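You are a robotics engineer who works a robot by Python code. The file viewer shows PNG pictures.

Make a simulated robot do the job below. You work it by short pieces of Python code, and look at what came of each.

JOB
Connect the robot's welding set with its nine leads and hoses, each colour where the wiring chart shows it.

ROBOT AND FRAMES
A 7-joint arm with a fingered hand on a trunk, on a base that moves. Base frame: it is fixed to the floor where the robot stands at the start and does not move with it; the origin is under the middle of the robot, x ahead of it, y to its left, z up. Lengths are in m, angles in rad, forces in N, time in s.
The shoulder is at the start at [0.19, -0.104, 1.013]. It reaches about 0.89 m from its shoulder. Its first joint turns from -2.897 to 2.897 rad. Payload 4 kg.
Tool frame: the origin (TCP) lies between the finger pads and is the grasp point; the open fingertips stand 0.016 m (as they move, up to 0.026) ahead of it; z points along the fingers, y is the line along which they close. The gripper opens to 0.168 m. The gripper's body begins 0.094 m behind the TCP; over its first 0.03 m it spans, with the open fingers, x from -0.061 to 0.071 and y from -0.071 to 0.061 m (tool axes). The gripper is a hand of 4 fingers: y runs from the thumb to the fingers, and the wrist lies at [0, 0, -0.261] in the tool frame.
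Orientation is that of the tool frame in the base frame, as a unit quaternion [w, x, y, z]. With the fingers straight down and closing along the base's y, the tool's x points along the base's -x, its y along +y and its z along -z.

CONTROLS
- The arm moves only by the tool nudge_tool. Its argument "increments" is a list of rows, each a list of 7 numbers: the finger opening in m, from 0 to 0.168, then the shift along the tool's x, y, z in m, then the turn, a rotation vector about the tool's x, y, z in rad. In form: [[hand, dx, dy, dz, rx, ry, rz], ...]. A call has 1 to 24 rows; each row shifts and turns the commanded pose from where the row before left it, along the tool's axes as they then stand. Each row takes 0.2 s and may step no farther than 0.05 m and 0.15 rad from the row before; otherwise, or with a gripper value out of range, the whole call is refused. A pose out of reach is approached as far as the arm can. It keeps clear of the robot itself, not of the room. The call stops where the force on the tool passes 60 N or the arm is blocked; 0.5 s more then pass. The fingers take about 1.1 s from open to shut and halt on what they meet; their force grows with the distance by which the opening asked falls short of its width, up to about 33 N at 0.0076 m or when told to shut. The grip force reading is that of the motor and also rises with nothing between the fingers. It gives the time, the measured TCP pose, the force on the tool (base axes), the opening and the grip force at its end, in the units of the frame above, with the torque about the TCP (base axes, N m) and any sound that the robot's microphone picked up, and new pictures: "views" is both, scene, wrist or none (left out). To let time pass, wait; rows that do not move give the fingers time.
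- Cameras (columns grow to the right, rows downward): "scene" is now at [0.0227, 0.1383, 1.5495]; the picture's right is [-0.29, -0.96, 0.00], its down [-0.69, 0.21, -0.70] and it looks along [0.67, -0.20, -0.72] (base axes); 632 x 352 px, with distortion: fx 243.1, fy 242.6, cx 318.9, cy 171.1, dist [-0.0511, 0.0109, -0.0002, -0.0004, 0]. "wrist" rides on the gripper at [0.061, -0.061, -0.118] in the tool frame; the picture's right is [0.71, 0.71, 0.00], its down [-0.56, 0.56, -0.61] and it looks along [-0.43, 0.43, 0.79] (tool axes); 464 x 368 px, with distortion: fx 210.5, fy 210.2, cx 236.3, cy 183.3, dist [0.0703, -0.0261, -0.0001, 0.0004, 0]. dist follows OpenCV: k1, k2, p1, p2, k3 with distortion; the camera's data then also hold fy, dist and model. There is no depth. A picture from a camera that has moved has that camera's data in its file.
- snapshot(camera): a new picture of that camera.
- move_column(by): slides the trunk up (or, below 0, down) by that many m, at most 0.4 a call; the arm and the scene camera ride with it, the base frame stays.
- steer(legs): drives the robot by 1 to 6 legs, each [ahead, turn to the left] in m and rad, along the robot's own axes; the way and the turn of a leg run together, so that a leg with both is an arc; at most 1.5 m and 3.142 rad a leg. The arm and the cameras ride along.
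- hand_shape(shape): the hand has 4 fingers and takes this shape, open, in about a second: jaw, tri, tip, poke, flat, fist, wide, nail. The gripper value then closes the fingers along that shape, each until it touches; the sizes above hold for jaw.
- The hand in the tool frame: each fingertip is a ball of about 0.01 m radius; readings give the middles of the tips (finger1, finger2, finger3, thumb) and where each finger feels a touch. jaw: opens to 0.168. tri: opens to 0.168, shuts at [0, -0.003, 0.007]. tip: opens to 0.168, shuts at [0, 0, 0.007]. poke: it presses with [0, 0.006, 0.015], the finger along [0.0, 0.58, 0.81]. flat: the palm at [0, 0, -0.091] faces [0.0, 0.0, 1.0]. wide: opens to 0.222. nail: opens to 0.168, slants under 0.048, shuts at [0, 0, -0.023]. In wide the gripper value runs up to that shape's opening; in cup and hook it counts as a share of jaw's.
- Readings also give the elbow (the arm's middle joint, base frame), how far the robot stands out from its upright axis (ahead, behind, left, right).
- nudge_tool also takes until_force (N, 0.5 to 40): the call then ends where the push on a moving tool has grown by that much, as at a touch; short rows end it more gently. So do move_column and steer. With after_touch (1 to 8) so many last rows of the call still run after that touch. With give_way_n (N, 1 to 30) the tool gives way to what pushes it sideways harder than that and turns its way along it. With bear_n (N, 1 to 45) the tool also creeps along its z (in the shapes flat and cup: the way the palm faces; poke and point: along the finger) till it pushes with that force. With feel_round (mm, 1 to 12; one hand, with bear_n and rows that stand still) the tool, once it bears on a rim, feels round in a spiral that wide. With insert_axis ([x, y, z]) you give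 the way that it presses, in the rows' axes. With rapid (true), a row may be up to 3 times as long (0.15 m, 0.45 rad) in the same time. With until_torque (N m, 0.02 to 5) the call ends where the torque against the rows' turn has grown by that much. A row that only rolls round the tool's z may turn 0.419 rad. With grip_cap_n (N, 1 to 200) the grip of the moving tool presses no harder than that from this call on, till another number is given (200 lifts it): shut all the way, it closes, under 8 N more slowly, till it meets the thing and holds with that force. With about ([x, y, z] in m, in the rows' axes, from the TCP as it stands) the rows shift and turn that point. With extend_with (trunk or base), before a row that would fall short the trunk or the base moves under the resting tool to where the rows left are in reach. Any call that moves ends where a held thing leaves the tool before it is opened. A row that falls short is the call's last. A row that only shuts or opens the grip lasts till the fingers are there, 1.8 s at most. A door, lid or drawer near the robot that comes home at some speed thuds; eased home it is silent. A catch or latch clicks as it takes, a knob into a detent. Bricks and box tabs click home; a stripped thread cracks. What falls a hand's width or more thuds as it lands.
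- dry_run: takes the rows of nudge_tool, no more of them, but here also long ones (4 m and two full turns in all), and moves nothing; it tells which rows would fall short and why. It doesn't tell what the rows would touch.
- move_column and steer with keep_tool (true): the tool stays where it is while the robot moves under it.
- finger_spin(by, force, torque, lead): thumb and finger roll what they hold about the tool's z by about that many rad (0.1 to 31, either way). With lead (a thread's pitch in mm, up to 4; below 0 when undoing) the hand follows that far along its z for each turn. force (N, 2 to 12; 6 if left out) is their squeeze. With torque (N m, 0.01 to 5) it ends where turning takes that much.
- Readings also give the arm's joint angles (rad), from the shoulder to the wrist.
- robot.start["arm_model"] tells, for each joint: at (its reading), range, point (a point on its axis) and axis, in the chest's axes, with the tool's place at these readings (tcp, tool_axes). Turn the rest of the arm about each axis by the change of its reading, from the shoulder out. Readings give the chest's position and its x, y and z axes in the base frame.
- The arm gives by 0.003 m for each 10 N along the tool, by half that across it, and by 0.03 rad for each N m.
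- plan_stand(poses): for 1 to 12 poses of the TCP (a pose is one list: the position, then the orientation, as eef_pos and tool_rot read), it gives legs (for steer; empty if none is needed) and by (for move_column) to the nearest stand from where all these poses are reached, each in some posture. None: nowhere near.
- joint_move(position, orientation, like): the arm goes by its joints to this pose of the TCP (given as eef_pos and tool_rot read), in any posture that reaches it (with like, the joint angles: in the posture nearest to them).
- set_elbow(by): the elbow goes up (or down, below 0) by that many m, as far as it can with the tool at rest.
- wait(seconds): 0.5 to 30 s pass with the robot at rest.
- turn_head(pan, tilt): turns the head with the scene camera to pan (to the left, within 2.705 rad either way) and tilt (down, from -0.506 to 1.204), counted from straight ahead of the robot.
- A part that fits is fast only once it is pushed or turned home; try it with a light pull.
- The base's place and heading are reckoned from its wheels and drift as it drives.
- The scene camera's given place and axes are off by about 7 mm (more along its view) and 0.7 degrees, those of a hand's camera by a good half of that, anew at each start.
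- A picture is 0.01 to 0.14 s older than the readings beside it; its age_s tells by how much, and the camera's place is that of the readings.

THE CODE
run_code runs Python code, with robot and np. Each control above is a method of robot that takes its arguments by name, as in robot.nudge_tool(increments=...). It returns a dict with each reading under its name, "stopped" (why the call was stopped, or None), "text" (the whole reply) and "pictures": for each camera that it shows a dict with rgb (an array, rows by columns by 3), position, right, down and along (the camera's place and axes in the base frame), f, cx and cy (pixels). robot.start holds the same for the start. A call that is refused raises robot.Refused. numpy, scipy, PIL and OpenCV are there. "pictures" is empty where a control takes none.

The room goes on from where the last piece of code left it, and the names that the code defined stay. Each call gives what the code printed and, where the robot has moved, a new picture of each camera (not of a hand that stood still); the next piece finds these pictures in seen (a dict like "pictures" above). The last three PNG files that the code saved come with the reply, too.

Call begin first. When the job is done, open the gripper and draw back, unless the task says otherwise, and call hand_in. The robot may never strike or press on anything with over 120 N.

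Request:
begin()

```text
The code runs in /workdir/runs/start0.
t: 0.0
eef_pos: [0.4237, -0.1314, 1.244]
tool_rot: [0.0, 0.0, 1.0, 0.0]
ft_force: [0.2, 0.0, 0.0]
moment: [-0.02, 0.01, 0.0]
opening: 0.1679
gripper_force: 0.0
shape: jaw
fingertips: [[0.0928, -0.0007, 0.0069], [0.0, 0.0929, 0.0066], [-0.0933, -0.0001, 0.0072], [-0.0003, -0.0933, 0.0063]]
joint angles: [0.675, -0.555, -0.183, 1.346, 0.0, 1.979, -1.689]
elbow: [0.1754, -0.1002, 1.3572]
trunk travel left (down, up): [-0.577, 0.013]
robot x, y, heading: [0.003, -0.0021, -0.003]
stands out: [0.529, 0.255, 0.267, 0.267]
chest position: [0.0004, 0.0009, 1.093]
chest axes: [[1.0, 0.0, 0.0], [0.0, 1.0, 0.0], [0.0, 0.0, 1.0]]
head pan, tilt: [-0.29, 0.801]
at 0 s; pictures: scene, wrist
```

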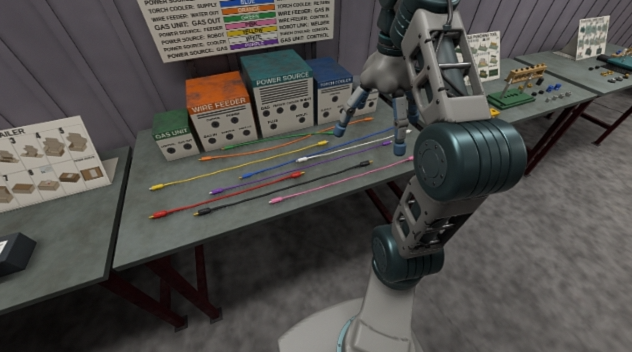

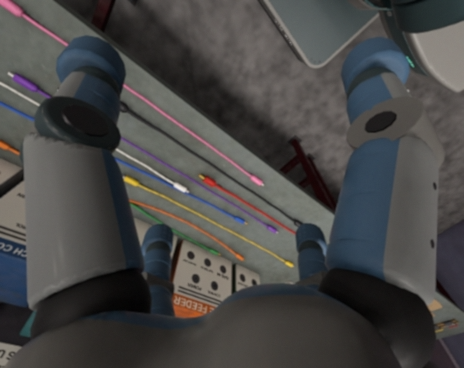

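```python
import cv2
from PIL import Image
print(robot.start.keys())
print(robot.start['arm_model'])
for k,v in robot.start['pictures'].items():
    print(k,{a:b for a,b in v.items() if a!='rgb'})
def save(p,name,s=2,crop=None):
    im=p['rgb'] if isinstance(p,dict) else p
    if crop: im=im[crop[1]:crop[3],crop[0]:crop[2]]
    im=cv2.resize(im,None,fx=s,fy=s,interpolation=cv2.INTER_CUBIC)
    Image.fromarray(im).save(name+'.png')
r=robot.turn_head(pan=0.0,tilt=0.4)
print(r['text'])
save(r['pictures']['scene'],'a',3)
```

```text
dict_keys(['stopped', 'text', 't', 'eef_pos', 'tool_rot', 'ft_force', 'moment', 'opening', 'gripper_force', 'shape', 'fingertips', 'joint angles', 'elbow', 'trunk travel left (down, up)', 'robot x, y, heading', 'stands out', 'chest position', 'chest axes', 'head pan, tilt', 'pictures', 'arm_model'])
{'at': [0.67474, -0.55571, -0.18396, 1.346, 0.0, 1.97938, -1.68983], 'range': [[-2.86234, 2.86234], [-2.35619, 2.35619], [-1.46608, 2.05949], [0.03491, 2.56563], [-1.46608, 1.46608], [-2.00713, 2.00713], [-3.00197, 3.00197]], 'point': [[0.06, 0.0, -0.1597], [0.1896, -0.1037, -0.0797], [0.1896, -0.1037, 0.0001], [0.1771, -0.1022, 0.2645], [0.3556, -0.1235, 0.3815], [0.4239, -0.1317, 0.4113], [0.4239, -0.1317, 0.3413]], 'axis': [[0.0, 0.0, -1.0], [0.0, 0.0, -1.0], [0.1187, 0.9929, 0.0], [0.1187, 0.9929, 0.0], [0.3946, -0.0472, -0.9177], [0.1187, 0.9929, 0.0], [0.0, 0.0, -1.0]], 'slides': [False, False, False, False, False, False, False], 'tcp': [0.4239, -0.1317, 0.1505], 'tool_axes': [[-1.0, 0.0, 0.0], [0.0, 1.0, 0.0], [0.0, 0.0, -1.0]]}
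scene {'position': array([0.0227, 0.1383, 1.5495]), 'right': array([-0.2859, -0.9583,  0.    ]), 'down': array([-0.6884,  0.2054, -0.6957]), 'along': array([ 0.6667, -0.1989, -0.7183]), 'f': 243.1, 'cx': 318.9, 'cy': 171.1, 'fy': 242.6, 'dist': array([-0.0511,  0.0109, -0.0002, -0.0004,  0.    ]), 'model': 'radial', 'age_s': 0.029}
wrist {'position': array([ 0.3645, -0.1928,  1.3607]), 'right': array([-7.072e-01,  7.070e-01, -4.000e-04]), 'down': array([0.5574, 0.558 , 0.6148]), 'along': array([ 0.4348,  0.4345, -0.7887]), 'f': 210.5, 'cx': 236.3, 'cy': 183.3, 'fy': 210.2, 'dist': array([ 0.0703, -0.0261, -0.0001,  0.0004,  0.    ]), 'model': 'radial', 'age_s': 0.043}
t: 1.3
eef_pos: [0.4237, -0.1314, 1.244]
tool_rot: [0.0, 0.0, 1.0, 0.0]
ft_force: [0.6, -0.3, 0.6]
moment: [0.02, 0.01, 0.0]
opening: 0.1679
gripper_force: 0.1
shape: jaw
fingertips: [[0.0928, -0.0007, 0.0069], [0.0, 0.0929, 0.0066], [-0.0933, -0.0001, 0.0072], [-0.0003, -0.0933, 0.0063]]
joint angles: [0.675, -0.555, -0.183, 1.346, 0.0, 1.979, -1.689]
elbow: [0.1754, -0.1002, 1.3572]
trunk travel left (down, up): [-0.577, 0.013]
robot x, y, heading: [0.003, -0.0021, -0.003]
stands out: [0.529, 0.255, 0.267, 0.267]
chest position: [0.0004, 0.0009, 1.093]
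chest axes: [[1.0, 0.0, 0.0], [0.0, 1.0, 0.0], [0.0, 0.0, 1.0]]
head pan, tilt: [0.0, 0.401]
at 1 s; pictures: scene, wrist, a.png
```

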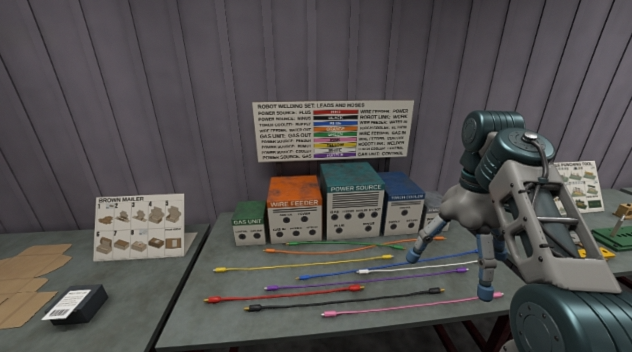

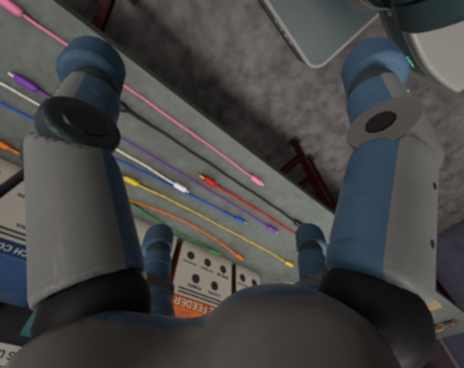

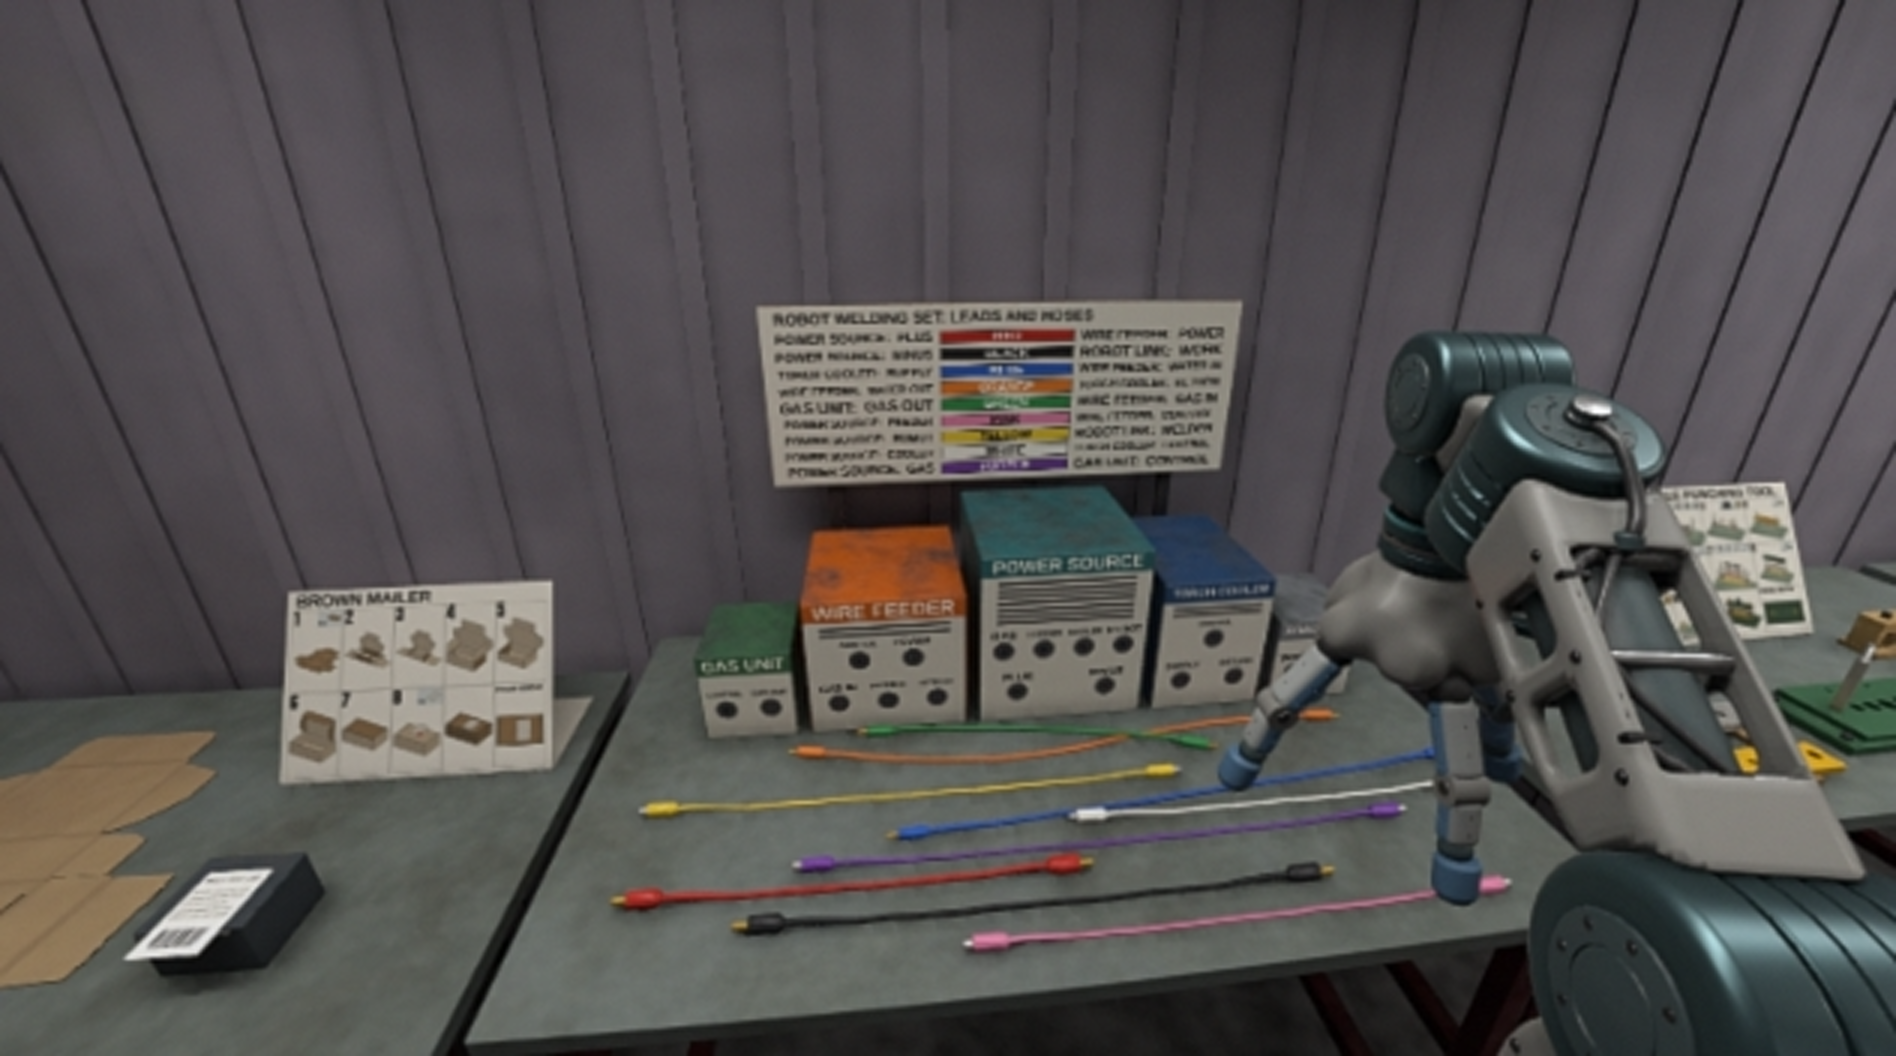

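```python
lib = r'''
import numpy as np, cv2, time
from PIL import Image
from scipy.spatial.transform import Rotation as Rot
from scipy.optimize import least_squares
np.set_printoptions(precision=4,suppress=True,linewidth=160)
def save(p,name,s=2,crop=None,grid=0):
    im=p['rgb'] if isinstance(p,dict) else p
    x0,y0=0,0
    if crop:
        x0,y0=max(0,int(crop[0])),max(0,int(crop[1]))
        im=im[y0:int(crop[3]),x0:int(crop[2])]
    h,w=im.shape[:2]
    im=cv2.resize(im,None,fx=s,fy=s,interpolation=cv2.INTER_CUBIC).copy()
    if grid:
        for x in range((x0//grid+1)*grid,x0+w,grid):
            X=int((x-x0+.5)*s); cv2.line(im,(X,0),(X,8),(255,255,0),1); cv2.putText(im,str(x),(X-12,20),0,0.4,(255,255,0),1)
        for y in range((y0//grid+1)*grid,y0+h,grid):
            Y=int((y-y0+.5)*s); cv2.line(im,(0,Y),(8,Y),(255,255,0),1); cv2.putText(im,str(y),(10,Y+4),0,0.4,(255,255,0),1)
    Image.fromarray(im).save(name+'.png')
def Kof(p): return np.array([[p['f'],0,p['cx']],[0,p['fy'],p['cy']],[0,0,1.]])
def Rof(p): return np.array([p['right'],p['down'],p['along']]).T
def ray(p,uv):
    n=cv2.undistortPointsIter(np.array([[uv]],float),Kof(p),np.array(p['dist'],float),None,None,(3,50,1e-9))[0,0]
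    d=Rof(p)@np.array([n[0],n[1],1.]); return np.array(p['position'],float),d/np.linalg.norm(d)
def proj(p,X):
    X=np.atleast_2d(np.array(X,float)); Xc=(X-p['position'])@Rof(p)
    uv=cv2.projectPoints(Xc,np.zeros(3),np.zeros(3),Kof(p),np.array(p['dist'],float))[0][:,0]
    return uv if len(uv)>1 else uv[0]
def onz(p,uv,z):
    o,d=ray(p,uv); return o+d*(z-o[2])/d[2]
def onplane(p,uv,P,n):
    o,d=ray(p,uv); n=np.array(n,float); return o+d*((np.array(P)-o)@n)/(d@n)
def tri(obs):
    A=np.zeros((3,3));b=np.zeros(3)
    for p,uv in obs:
        o,d=ray(p,uv);M=np.eye(3)-np.outer(d,d);A+=M;b+=M@o
    X=np.linalg.solve(A,b)
    return X,[np.round(proj(p,X)-np.array(uv),1) for p,uv in obs]
def q2R(q): return Rot.from_quat([q[1],q[2],q[3],q[0]]).as_matrix()
def R2q(R):
    q=Rot.from_matrix(R).as_quat(); return [float(q[3]),float(q[0]),float(q[1]),float(q[2])]
def rv(v): return Rot.from_rotvec(v).as_matrix()
def unit(v):
    v=np.array(v,float); return v/np.linalg.norm(v)
'''
open('lib.py','w').write(lib); exec(lib)
s0=robot.start['pictures']['scene']; w0=robot.start['pictures']['wrist']; s1=r['pictures']['scene']
for name,a,b in [('pinkL',(330,313.5),(254,180)),('redR',(357,287.5),(208,180)),('yelR',(387,256.5),(133,181)),('whiteL',(363,271.5),(180,187)),('yelL',(220,269.5),(288,263))]:
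    print(name,tri([(s1,a),(w0,b)]))
print(seen.keys())
```

```text
pinkL (array([0.603 , 0.1273, 0.8271]), [array([-0.6, -2. ]), array([ 0.7, -1.9])])
redR (array([0.7006, 0.0217, 0.8368]), [array([-0.5, -1.4]), array([ 0.6, -1.5])])
yelR (array([ 0.8725, -0.1363,  0.8294]), [array([-0.3, -1.2]), array([ 0.8, -1.5])])
whiteL (array([ 0.796 , -0.0177,  0.8211]), [array([-0.4, -1.5]), array([ 0.7, -1.7])])
yelL (array([0.8043, 0.5765, 0.8256]), [array([ 0. , -2.4]), array([ 0.7, -2.1])])
dict_keys(['scene', 'wrist'])
at 1 s; pictures: none, as the robot has not moved
```

```python
Z=0.82
pts={'tabFL':(470,1047),'tabFR':(1528,935),'tabBL':(665,638),'gasBL':(708,737),'gasBR':(797,731),'wfBL':(812,730),'wfBR':(966,722),'psBL':(981,719),'psBR':(1137,709),'tcBL':(1152,706),'tcBR':(1255,698),'rlBR':(1345,692),
'redL':(645,898),'redR':(1068,863),'blkL':(765,922),'blkR':(1305,871),'pinkL':(990,941),'pinkR':(1492,884),'purL':(818,864),'purR':(1383,810),'whL':(1092,815),'blL':(913,832),'blR':(1432,752),'yL':(662,808),'yR':(1160,770),'oL':(810,751),'oR':(1318,714),'gL':(877,731),'gR':(1198,742)}
for k,v in pts.items(): print(k,onz(s1,((v[0]+.5)/3-.5,(v[1]+.5)/3-.5),Z))
save(s1,'a',8,crop=(245,95,425,170))
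```

```text
tabFL [0.4762 0.6522 0.82  ]
tabFR [ 0.5953 -0.499   0.82  ]
tabBL [1.2336 0.7295 0.82  ]
gasBL [0.9486 0.556  0.82  ]
gasBR [0.9646 0.4184 0.82  ]
wfBL [0.9673 0.3949 0.82  ]
wfBR [0.9879 0.1497 0.82  ]
psBL [0.9954 0.1253 0.82  ]
psBR [ 1.0195 -0.1343  0.82  ]
tcBL [ 1.0271 -0.1612  0.82  ]
tcBR [ 1.0463 -0.3427  0.82  ]
rlBR [ 1.06   -0.5063  0.82  ]
redL [0.6541 0.5421 0.82  ]
redR [0.7097 0.0227 0.82  ]
blkL [0.6242 0.3884 0.82  ]
blkR [ 0.6922 -0.2757  0.82  ]
pinkL [0.6013 0.1262 0.82  ]
pinkR [ 0.6658 -0.5031  0.82  ]
purL [0.7079 0.3405 0.82  ]
purR [ 0.791  -0.4296  0.82  ]
whL [ 0.7898 -0.0212  0.82  ]
blL [0.7609 0.2226 0.82  ]
blR [ 0.9063 -0.5694  0.82  ]
yL [0.7994 0.5744 0.82  ]
yR [ 0.8761 -0.1367  0.82  ]
oL [0.9184 0.3891 0.82  ]
oR [ 1.0018 -0.432   0.82  ]
gL [0.9656 0.2912 0.82  ]
gR [ 0.9369 -0.2117  0.82  ]
at 1 s; pictures: a.png
```

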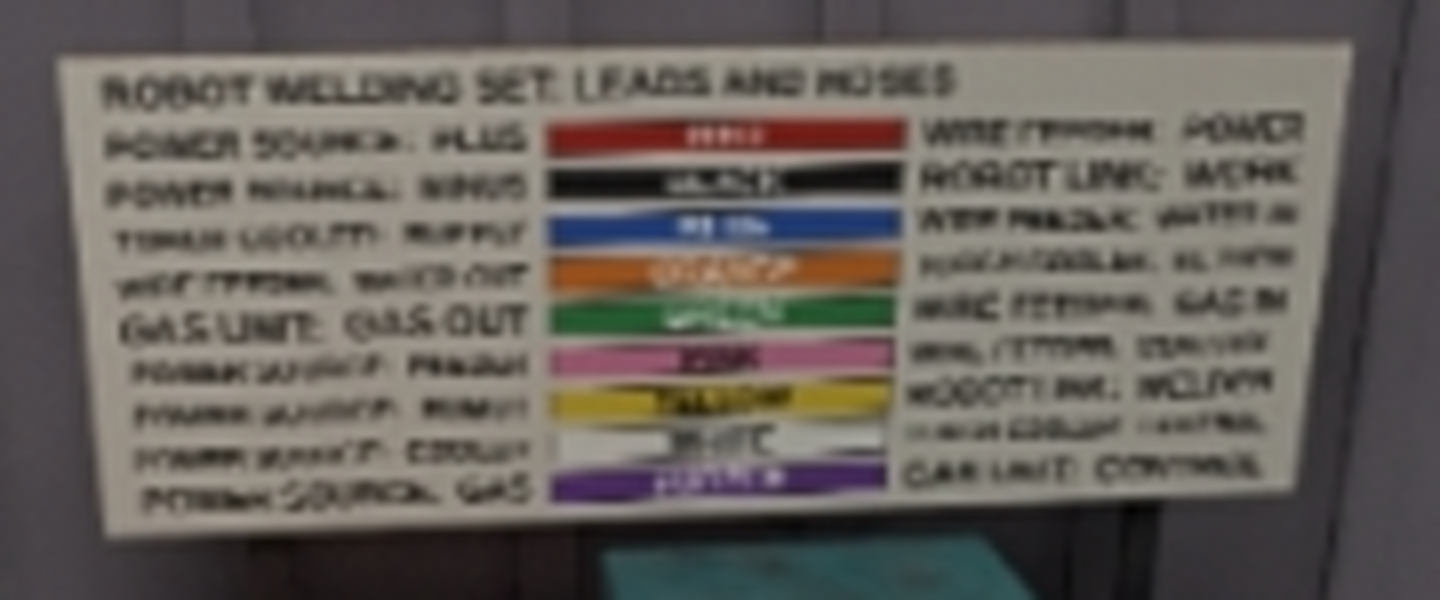

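```python
r=robot.turn_head(pan=-0.55,tilt=0.5)
ims=[]
for sh in ['tip','nail','tri','jaw']:
    r=robot.hand_shape(shape=sh)
    print(sh,r['opening'],r['fingertips'])
    row=[]
    for o in [0.10,0.045,0.02]:
        r=robot.nudge_tool(increments=[[o,0,0,0,0,0,0]]*2,views='both')
        print('  ',o,r['opening'],r['fingertips'])
        if o<0.05:
            row.append(r['pictures']['scene']['rgb'][:, 180:470]); 
    row.append(r['pictures']['wrist']['rgb'][:352])
    ims.append(np.hstack(row))
save(np.vstack(ims[:2]),'a',1.7);save(np.vstack(ims[2:]),'b',1.7)
```

```text
tip 0.1679 [[0.1231, -0.0004, -0.0103], [0.0, 0.0929, 0.0066], [-0.1231, -0.0003, -0.0106], [-0.0003, -0.0933, 0.0063]]
   0.1 0.0997 [[0.1237, -0.0004, -0.013], [0.0003, 0.0593, 0.0073], [-0.1242, -0.0007, -0.0133], [-0.0007, -0.0586, 0.0065]]
   0.045 0.0446 [[0.1237, -0.0004, -0.013], [-0.0009, 0.0322, 0.0054], [-0.1242, -0.0007, -0.0133], [0.0004, -0.032, 0.0062]]
   0.02 0.0192 [[0.1232, -0.0001, -0.0131], [-0.0004, 0.0189, 0.0068], [-0.1232, -0.0002, -0.0127], [-0.001, -0.0195, 0.0072]]
nail 0.1659 [[0.1237, -0.0002, -0.0135], [0.0001, 0.0909, 0.0064], [-0.123, -0.0009, -0.0133], [-0.0008, -0.0922, 0.0069]]
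   0.1 0.1002 [[0.1251, 0.0, -0.0132], [0.0002, 0.0603, 0.0073], [-0.1253, 0.0001, -0.0133], [0.0007, -0.0591, 0.0074]]
   0.045 0.0453 [[0.1244, -0.0007, -0.0131], [-0.0003, 0.0313, -0.0243], [-0.1236, -0.0002, -0.0134], [0.0008, -0.0318, -0.0224]]
   0.02 0.0199 [[0.124, -0.0003, -0.012], [0.0003, 0.0183, -0.023], [-0.1239, 0.0, -0.0121], [0.0011, -0.0192, -0.0245]]
tri 0.1677 [[0.0943, -0.0007, 0.0057], [0.0005, 0.091, 0.0066], [-0.0935, 0.0, 0.0061], [0.0006, -0.0933, 0.0073]]
   0.1 0.0995 [[0.0592, 0.0006, 0.0069], [0.0002, 0.0591, 0.007], [-0.0588, 0.0004, 0.0069], [-0.0007, -0.0592, 0.006]]
   0.045 0.0443 [[0.0314, -0.0002, 0.0067], [0.0002, 0.0317, 0.0064], [-0.0312, 0.0, 0.0072], [0.0, -0.031, 0.0062]]
   0.02 0.0196 [[0.0177, 0.0002, 0.0051], [-0.0002, 0.0183, 0.0063], [-0.0183, 0.0005, 0.0061], [-0.0002, -0.0192, 0.0059]]
jaw 0.1675 [[0.0921, 0.0, 0.0075], [0.0001, 0.0918, 0.0081], [-0.0922, 0.0006, 0.008], [0.0004, -0.0923, 0.0076]]
   0.1 0.0995 [[0.06, 0.0001, 0.0074], [0.0, 0.0591, 0.0064], [-0.06, -0.0004, 0.007], [0.0, -0.0585, 0.0071]]
   0.045 0.0457 [[0.0322, -0.0005, 0.0073], [0.0001, 0.0314, 0.0057], [-0.0322, -0.0003, 0.0067], [0.0006, -0.0317, 0.0061]]
   0.02 0.02 [[0.0145, -0.0001, 0.0047], [0.0003, 0.0163, 0.0056], [-0.0152, -0.0002, 0.0048], [0.0001, -0.0183, 0.0059]]
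at 26 s; pictures: scene, wrist, a.png, b.png
```

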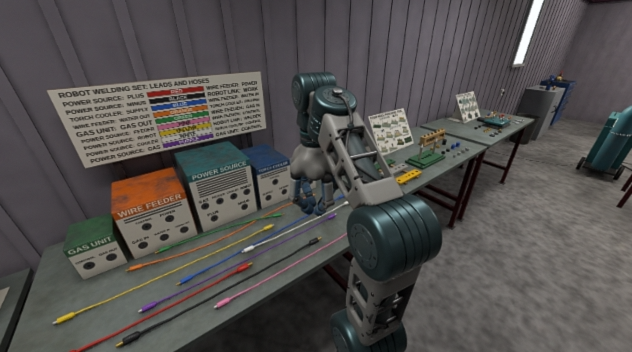

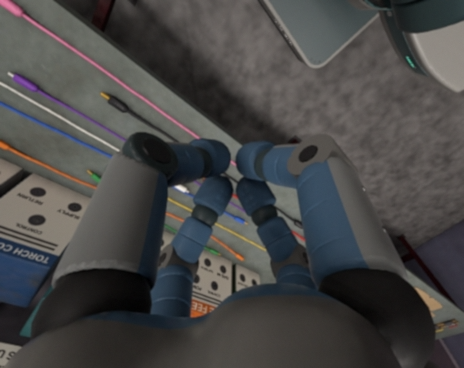

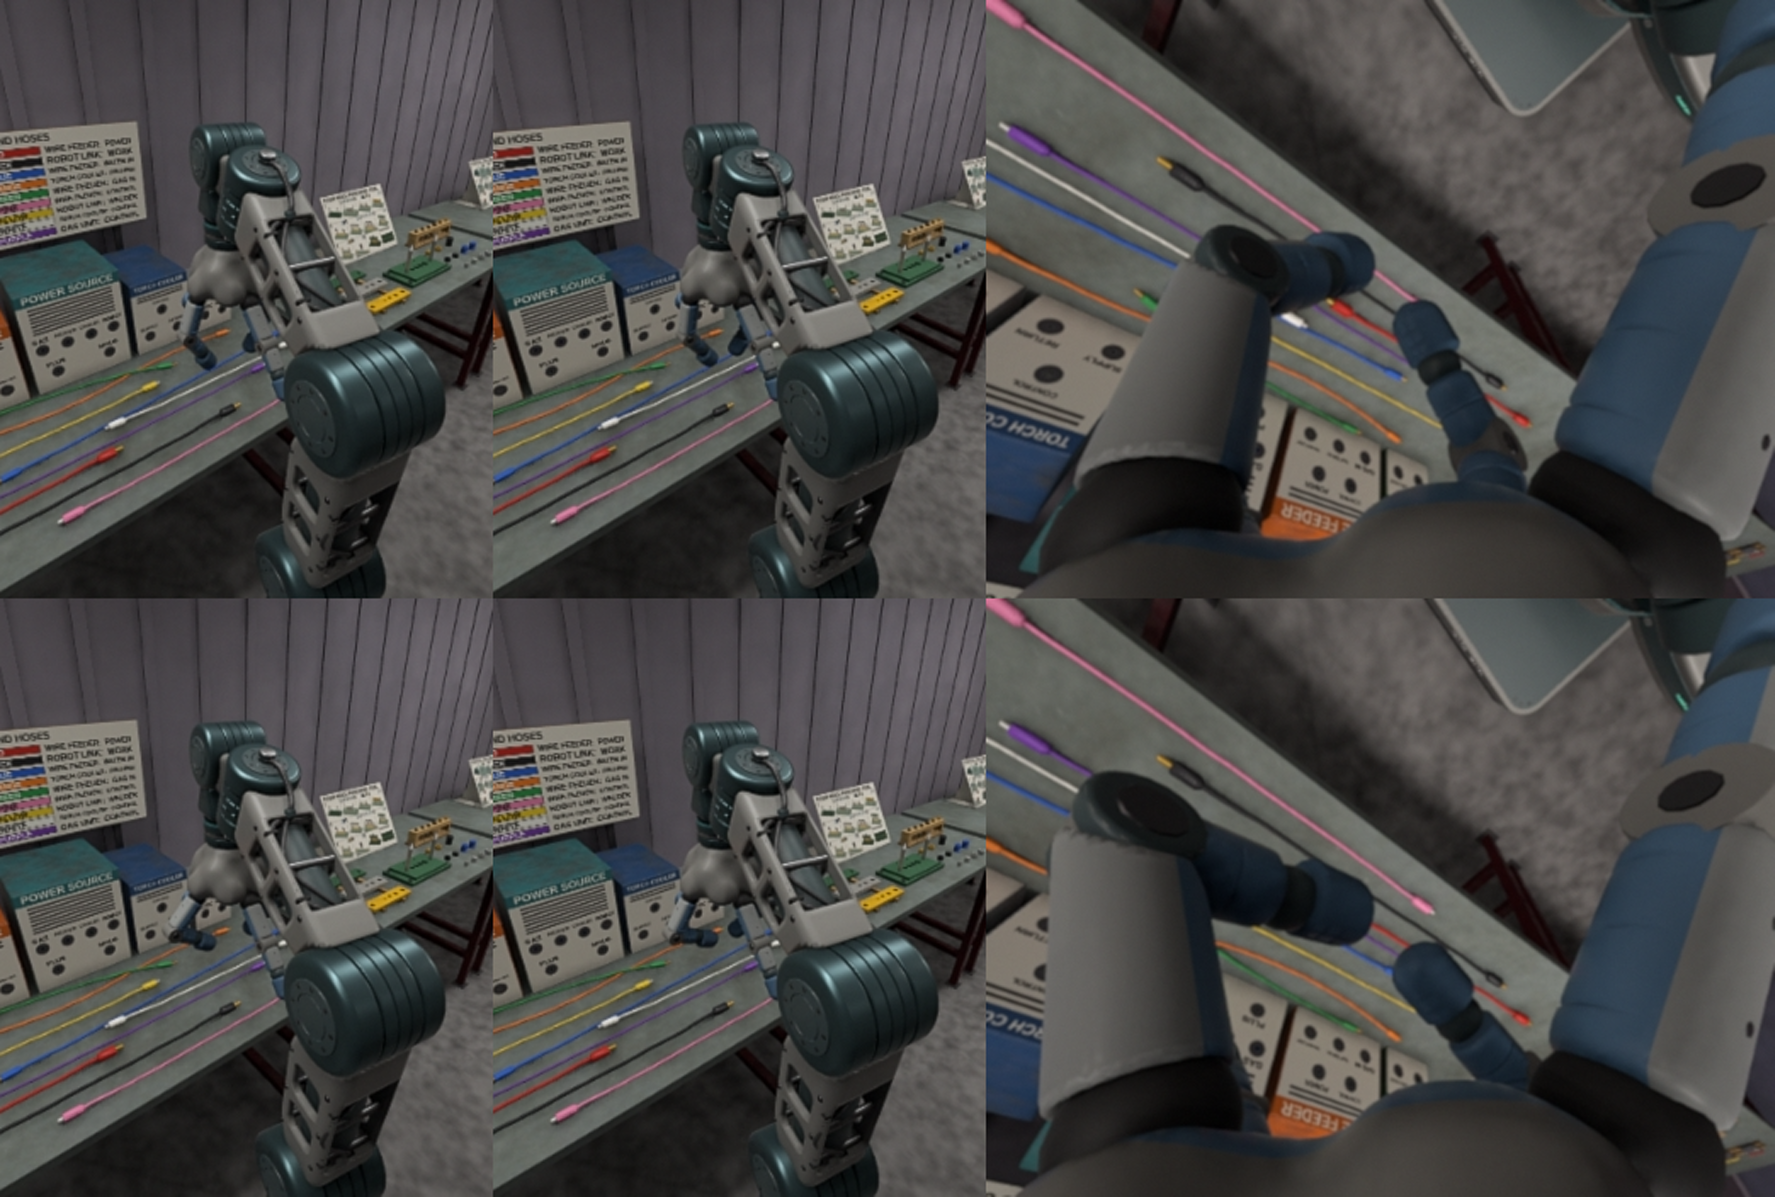

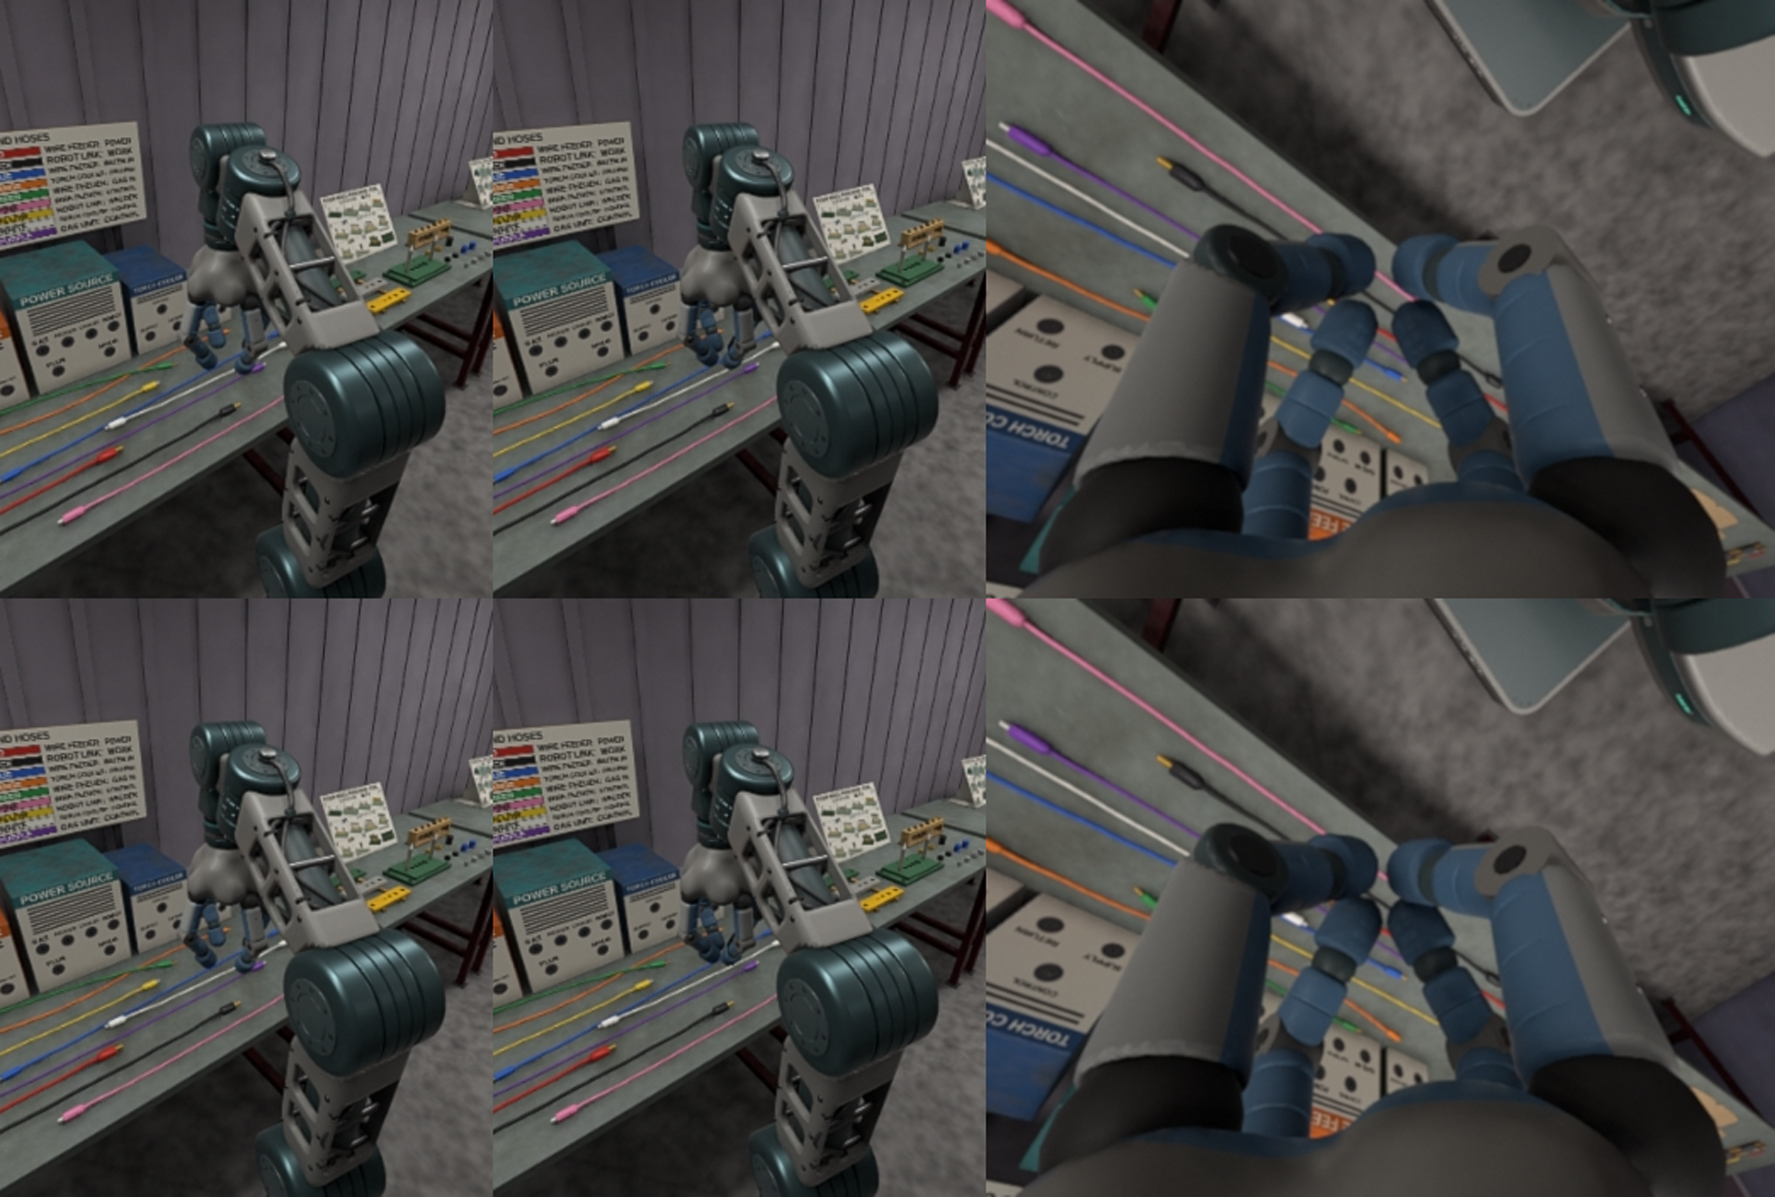

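```python
lib2 = r'''
ST={'r':None,'o':0.168}
UP=np.array([0,0,1.])
def upd(r):
    ST['r']=r; return r
def pose():
    r=ST['r']; return np.array(r['eef_pos'],float), q2R(r['tool_rot'])
def brief(r=None):
    r=r or ST['r']
    print('t',r['t'],'p',r['eef_pos'],'F',r['ft_force'],'M',r['moment'],'o',r['opening'],'gf',r['gripper_force'],'q',r['joint angles'],'stop',r['stopped'])
    known=('t:','eef_pos','tool_rot','ft_force','moment','opening','gripper_force','shape','fingertips','joint angles','elbow','trunk travel','robot x','stands out','chest','head pan')
    ex=[l for l in r['text'].split('\n') if not l.startswith(known)]
    if ex: print('   ',ex)
def Rdiag(yaw,tilt,front=False,roll=0.):
    f=np.array([np.cos(yaw),np.sin(yaw),0.])
    z=f*np.sin(tilt)-UP*np.cos(tilt); a=f*np.cos(tilt)+UP*np.sin(tilt)
    if front: a=-a
    b=np.cross(a,z)
    return rv(f*roll)@np.array([(b-a)/2**.5,(b+a)/2**.5,z]).T
def rows_to(p0,R0,p1,R1,o,step=0.04,ang=0.13):
    w=Rot.from_matrix(R0.T@R1).as_rotvec()
    n=int(max(1,np.ceil(np.linalg.norm(p1-p0)/step),np.ceil(np.linalg.norm(w)/ang)))
    rows=[];R=R0
    for i in range(n):
        rows.append([float(o)]+[float(x) for x in R.T@(p1-p0)/n]+[float(x) for x in w/n]); R=R@rv(w/n)
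    return rows
def go(p=None,R=None,o=None,step=0.04,ang=0.13,views=None,via=(),**kw):
    p0,R0=pose()
    if o is None: o=ST['o']
    ST['o']=o
    rows=[]
    for (pp,RR) in list(via)+[(p,R)]:
        pp=p0 if pp is None else np.array(pp,float); RR=R0 if RR is None else RR
        rows+=rows_to(p0,R0,pp,RR,o,step,ang); p0,R0=pp,RR
    while rows:
        c,rows=rows[:24],rows[24:]
        k=dict(kw)
        if views and not rows: k['views']=views
        r=upd(robot.nudge_tool(increments=c,**k))
        if r['stopped']: print('STOPPED',r['stopped']); break
    pe,Re=pose()
    e=np.linalg.norm(pe-p0); ea=np.linalg.norm(Rot.from_matrix(Re.T@R0).as_rotvec())
    if e>0.004 or ea>0.03: print('  off by',pe-p0,round(ea,3))
    return r
def grip(o,n=2,**kw):
    ST['o']=o
    return upd(robot.nudge_tool(increments=[[o,0,0,0,0,0,0]]*n,**kw))
def dry(p,R):
    p0,R0=pose()
    return robot.dry_run(increments=rows_to(p0,R0,np.array(p,float),R,ST['o'],0.15,0.4))['text']
def snap(c): return robot.snapshot(camera=c)['pictures'][c]
def head(pan,tilt): return upd(robot.turn_head(pan=pan,tilt=tilt))['pictures']['scene']
'''
open('lib2.py','w').write(lib2); exec(lib2)
upd(r)
r=grip(0.168)
R=Rdiag(0.1,0.0)
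print(dry([0.62,0.0,1.0],R))
r=go([0.62,0.0,1.05],R);brief()
r=go([0.70,0.0,0.90],R,views='both',until_force=8);brief()
save(r['pictures']['wrist'],'a',3,grid=20)
wA=r['pictures']['wrist']
sA=head(0,0.7)
```

```text
every row is in reach
fingertips at the last pose, as now bent (base frame): [[0.548, 0.059, 0.993], [0.68, 0.073, 0.993], [0.692, -0.059, 0.993], [0.561, -0.073, 0.993]]
t 29.9 p [0.6203, 0.001, 1.0498] F [-0.8, 0.4, 0.2] M [-0.03, 0.02, 0.0] o 0.1679 gf 0.1 q [0.293, -0.417, 0.323, 1.438, 0.01, 1.381, -0.766] stop None
    ["joints allow a turn about the tool's z of: [4.014, -2.269]"]
t 37.2 p [0.7019, -0.0005, 0.8993] F [-0.3, 0.5, -0.3] M [0.02, 0.02, 0.02] o 0.1679 gf 0.0 q [0.248, -0.332, 0.773, 1.26, 0.003, 1.108, -0.81] stop None
    ["joints allow a turn about the tool's z of: [4.014, -2.269]"]
at 39 s; pictures: scene, wrist, a.png
```

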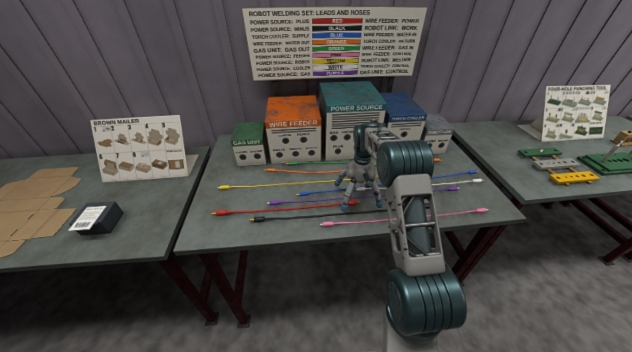

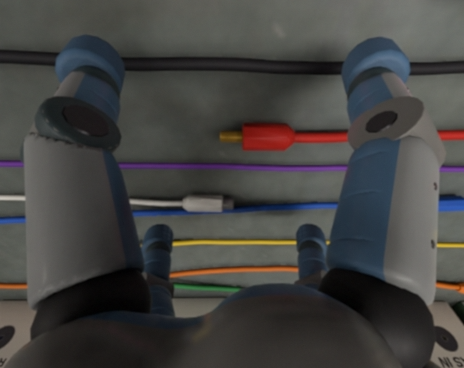

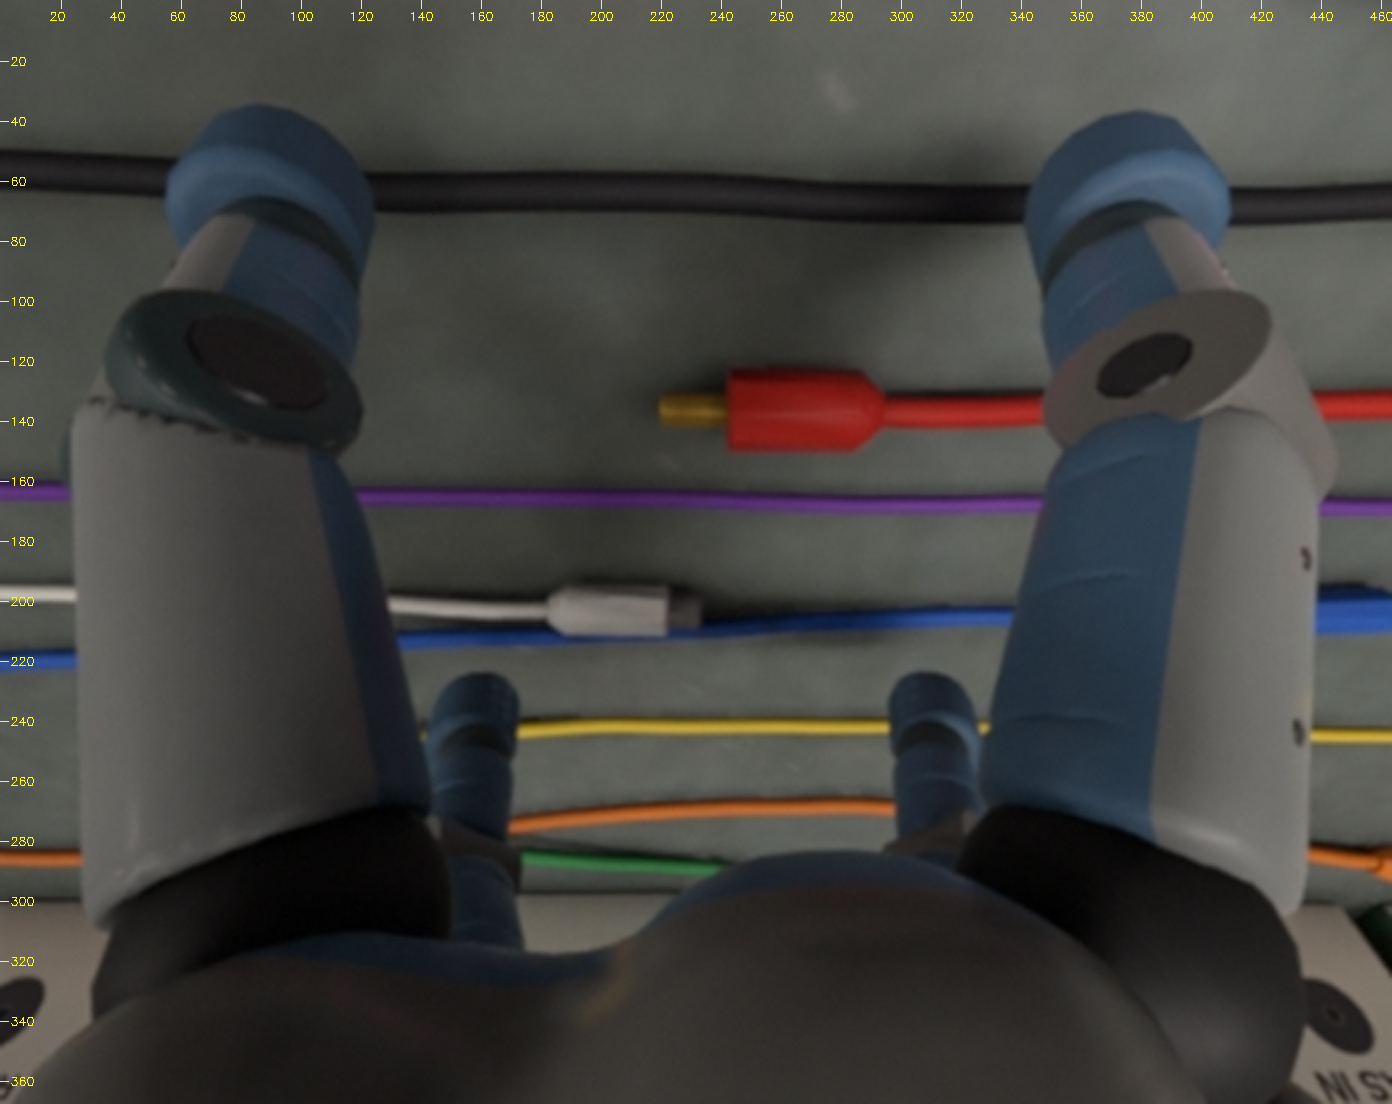

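```python
r=go([0.66,0.0,0.90],R,views='wrist'); wB=r['pictures']['wrist']
r=go([0.66,-0.0,1.05],R)
save(wB,'a',3,grid=20)
r=go([0.55,-0.35,1.1],Rdiag(-0.5,0));brief()
s2=head(0,1.15); save(s2,'b',2.5)
s3=head(0,0.6); save(s3,'c',3)
```

```text
t 43.1 p [0.5488, -0.3497, 1.1018] F [0.5, 0.0, 1.0] M [-0.01, 0.03, -0.02] o 0.1679 gf 0.1 q [0.66, -0.056, 0.482, 1.031, 0.019, 1.634, -0.911] stop None
    ["joints allow a turn about the tool's z of: [4.014, -2.269]"]
at 46 s; pictures: scene, wrist, a.png, b.png, c.png
```

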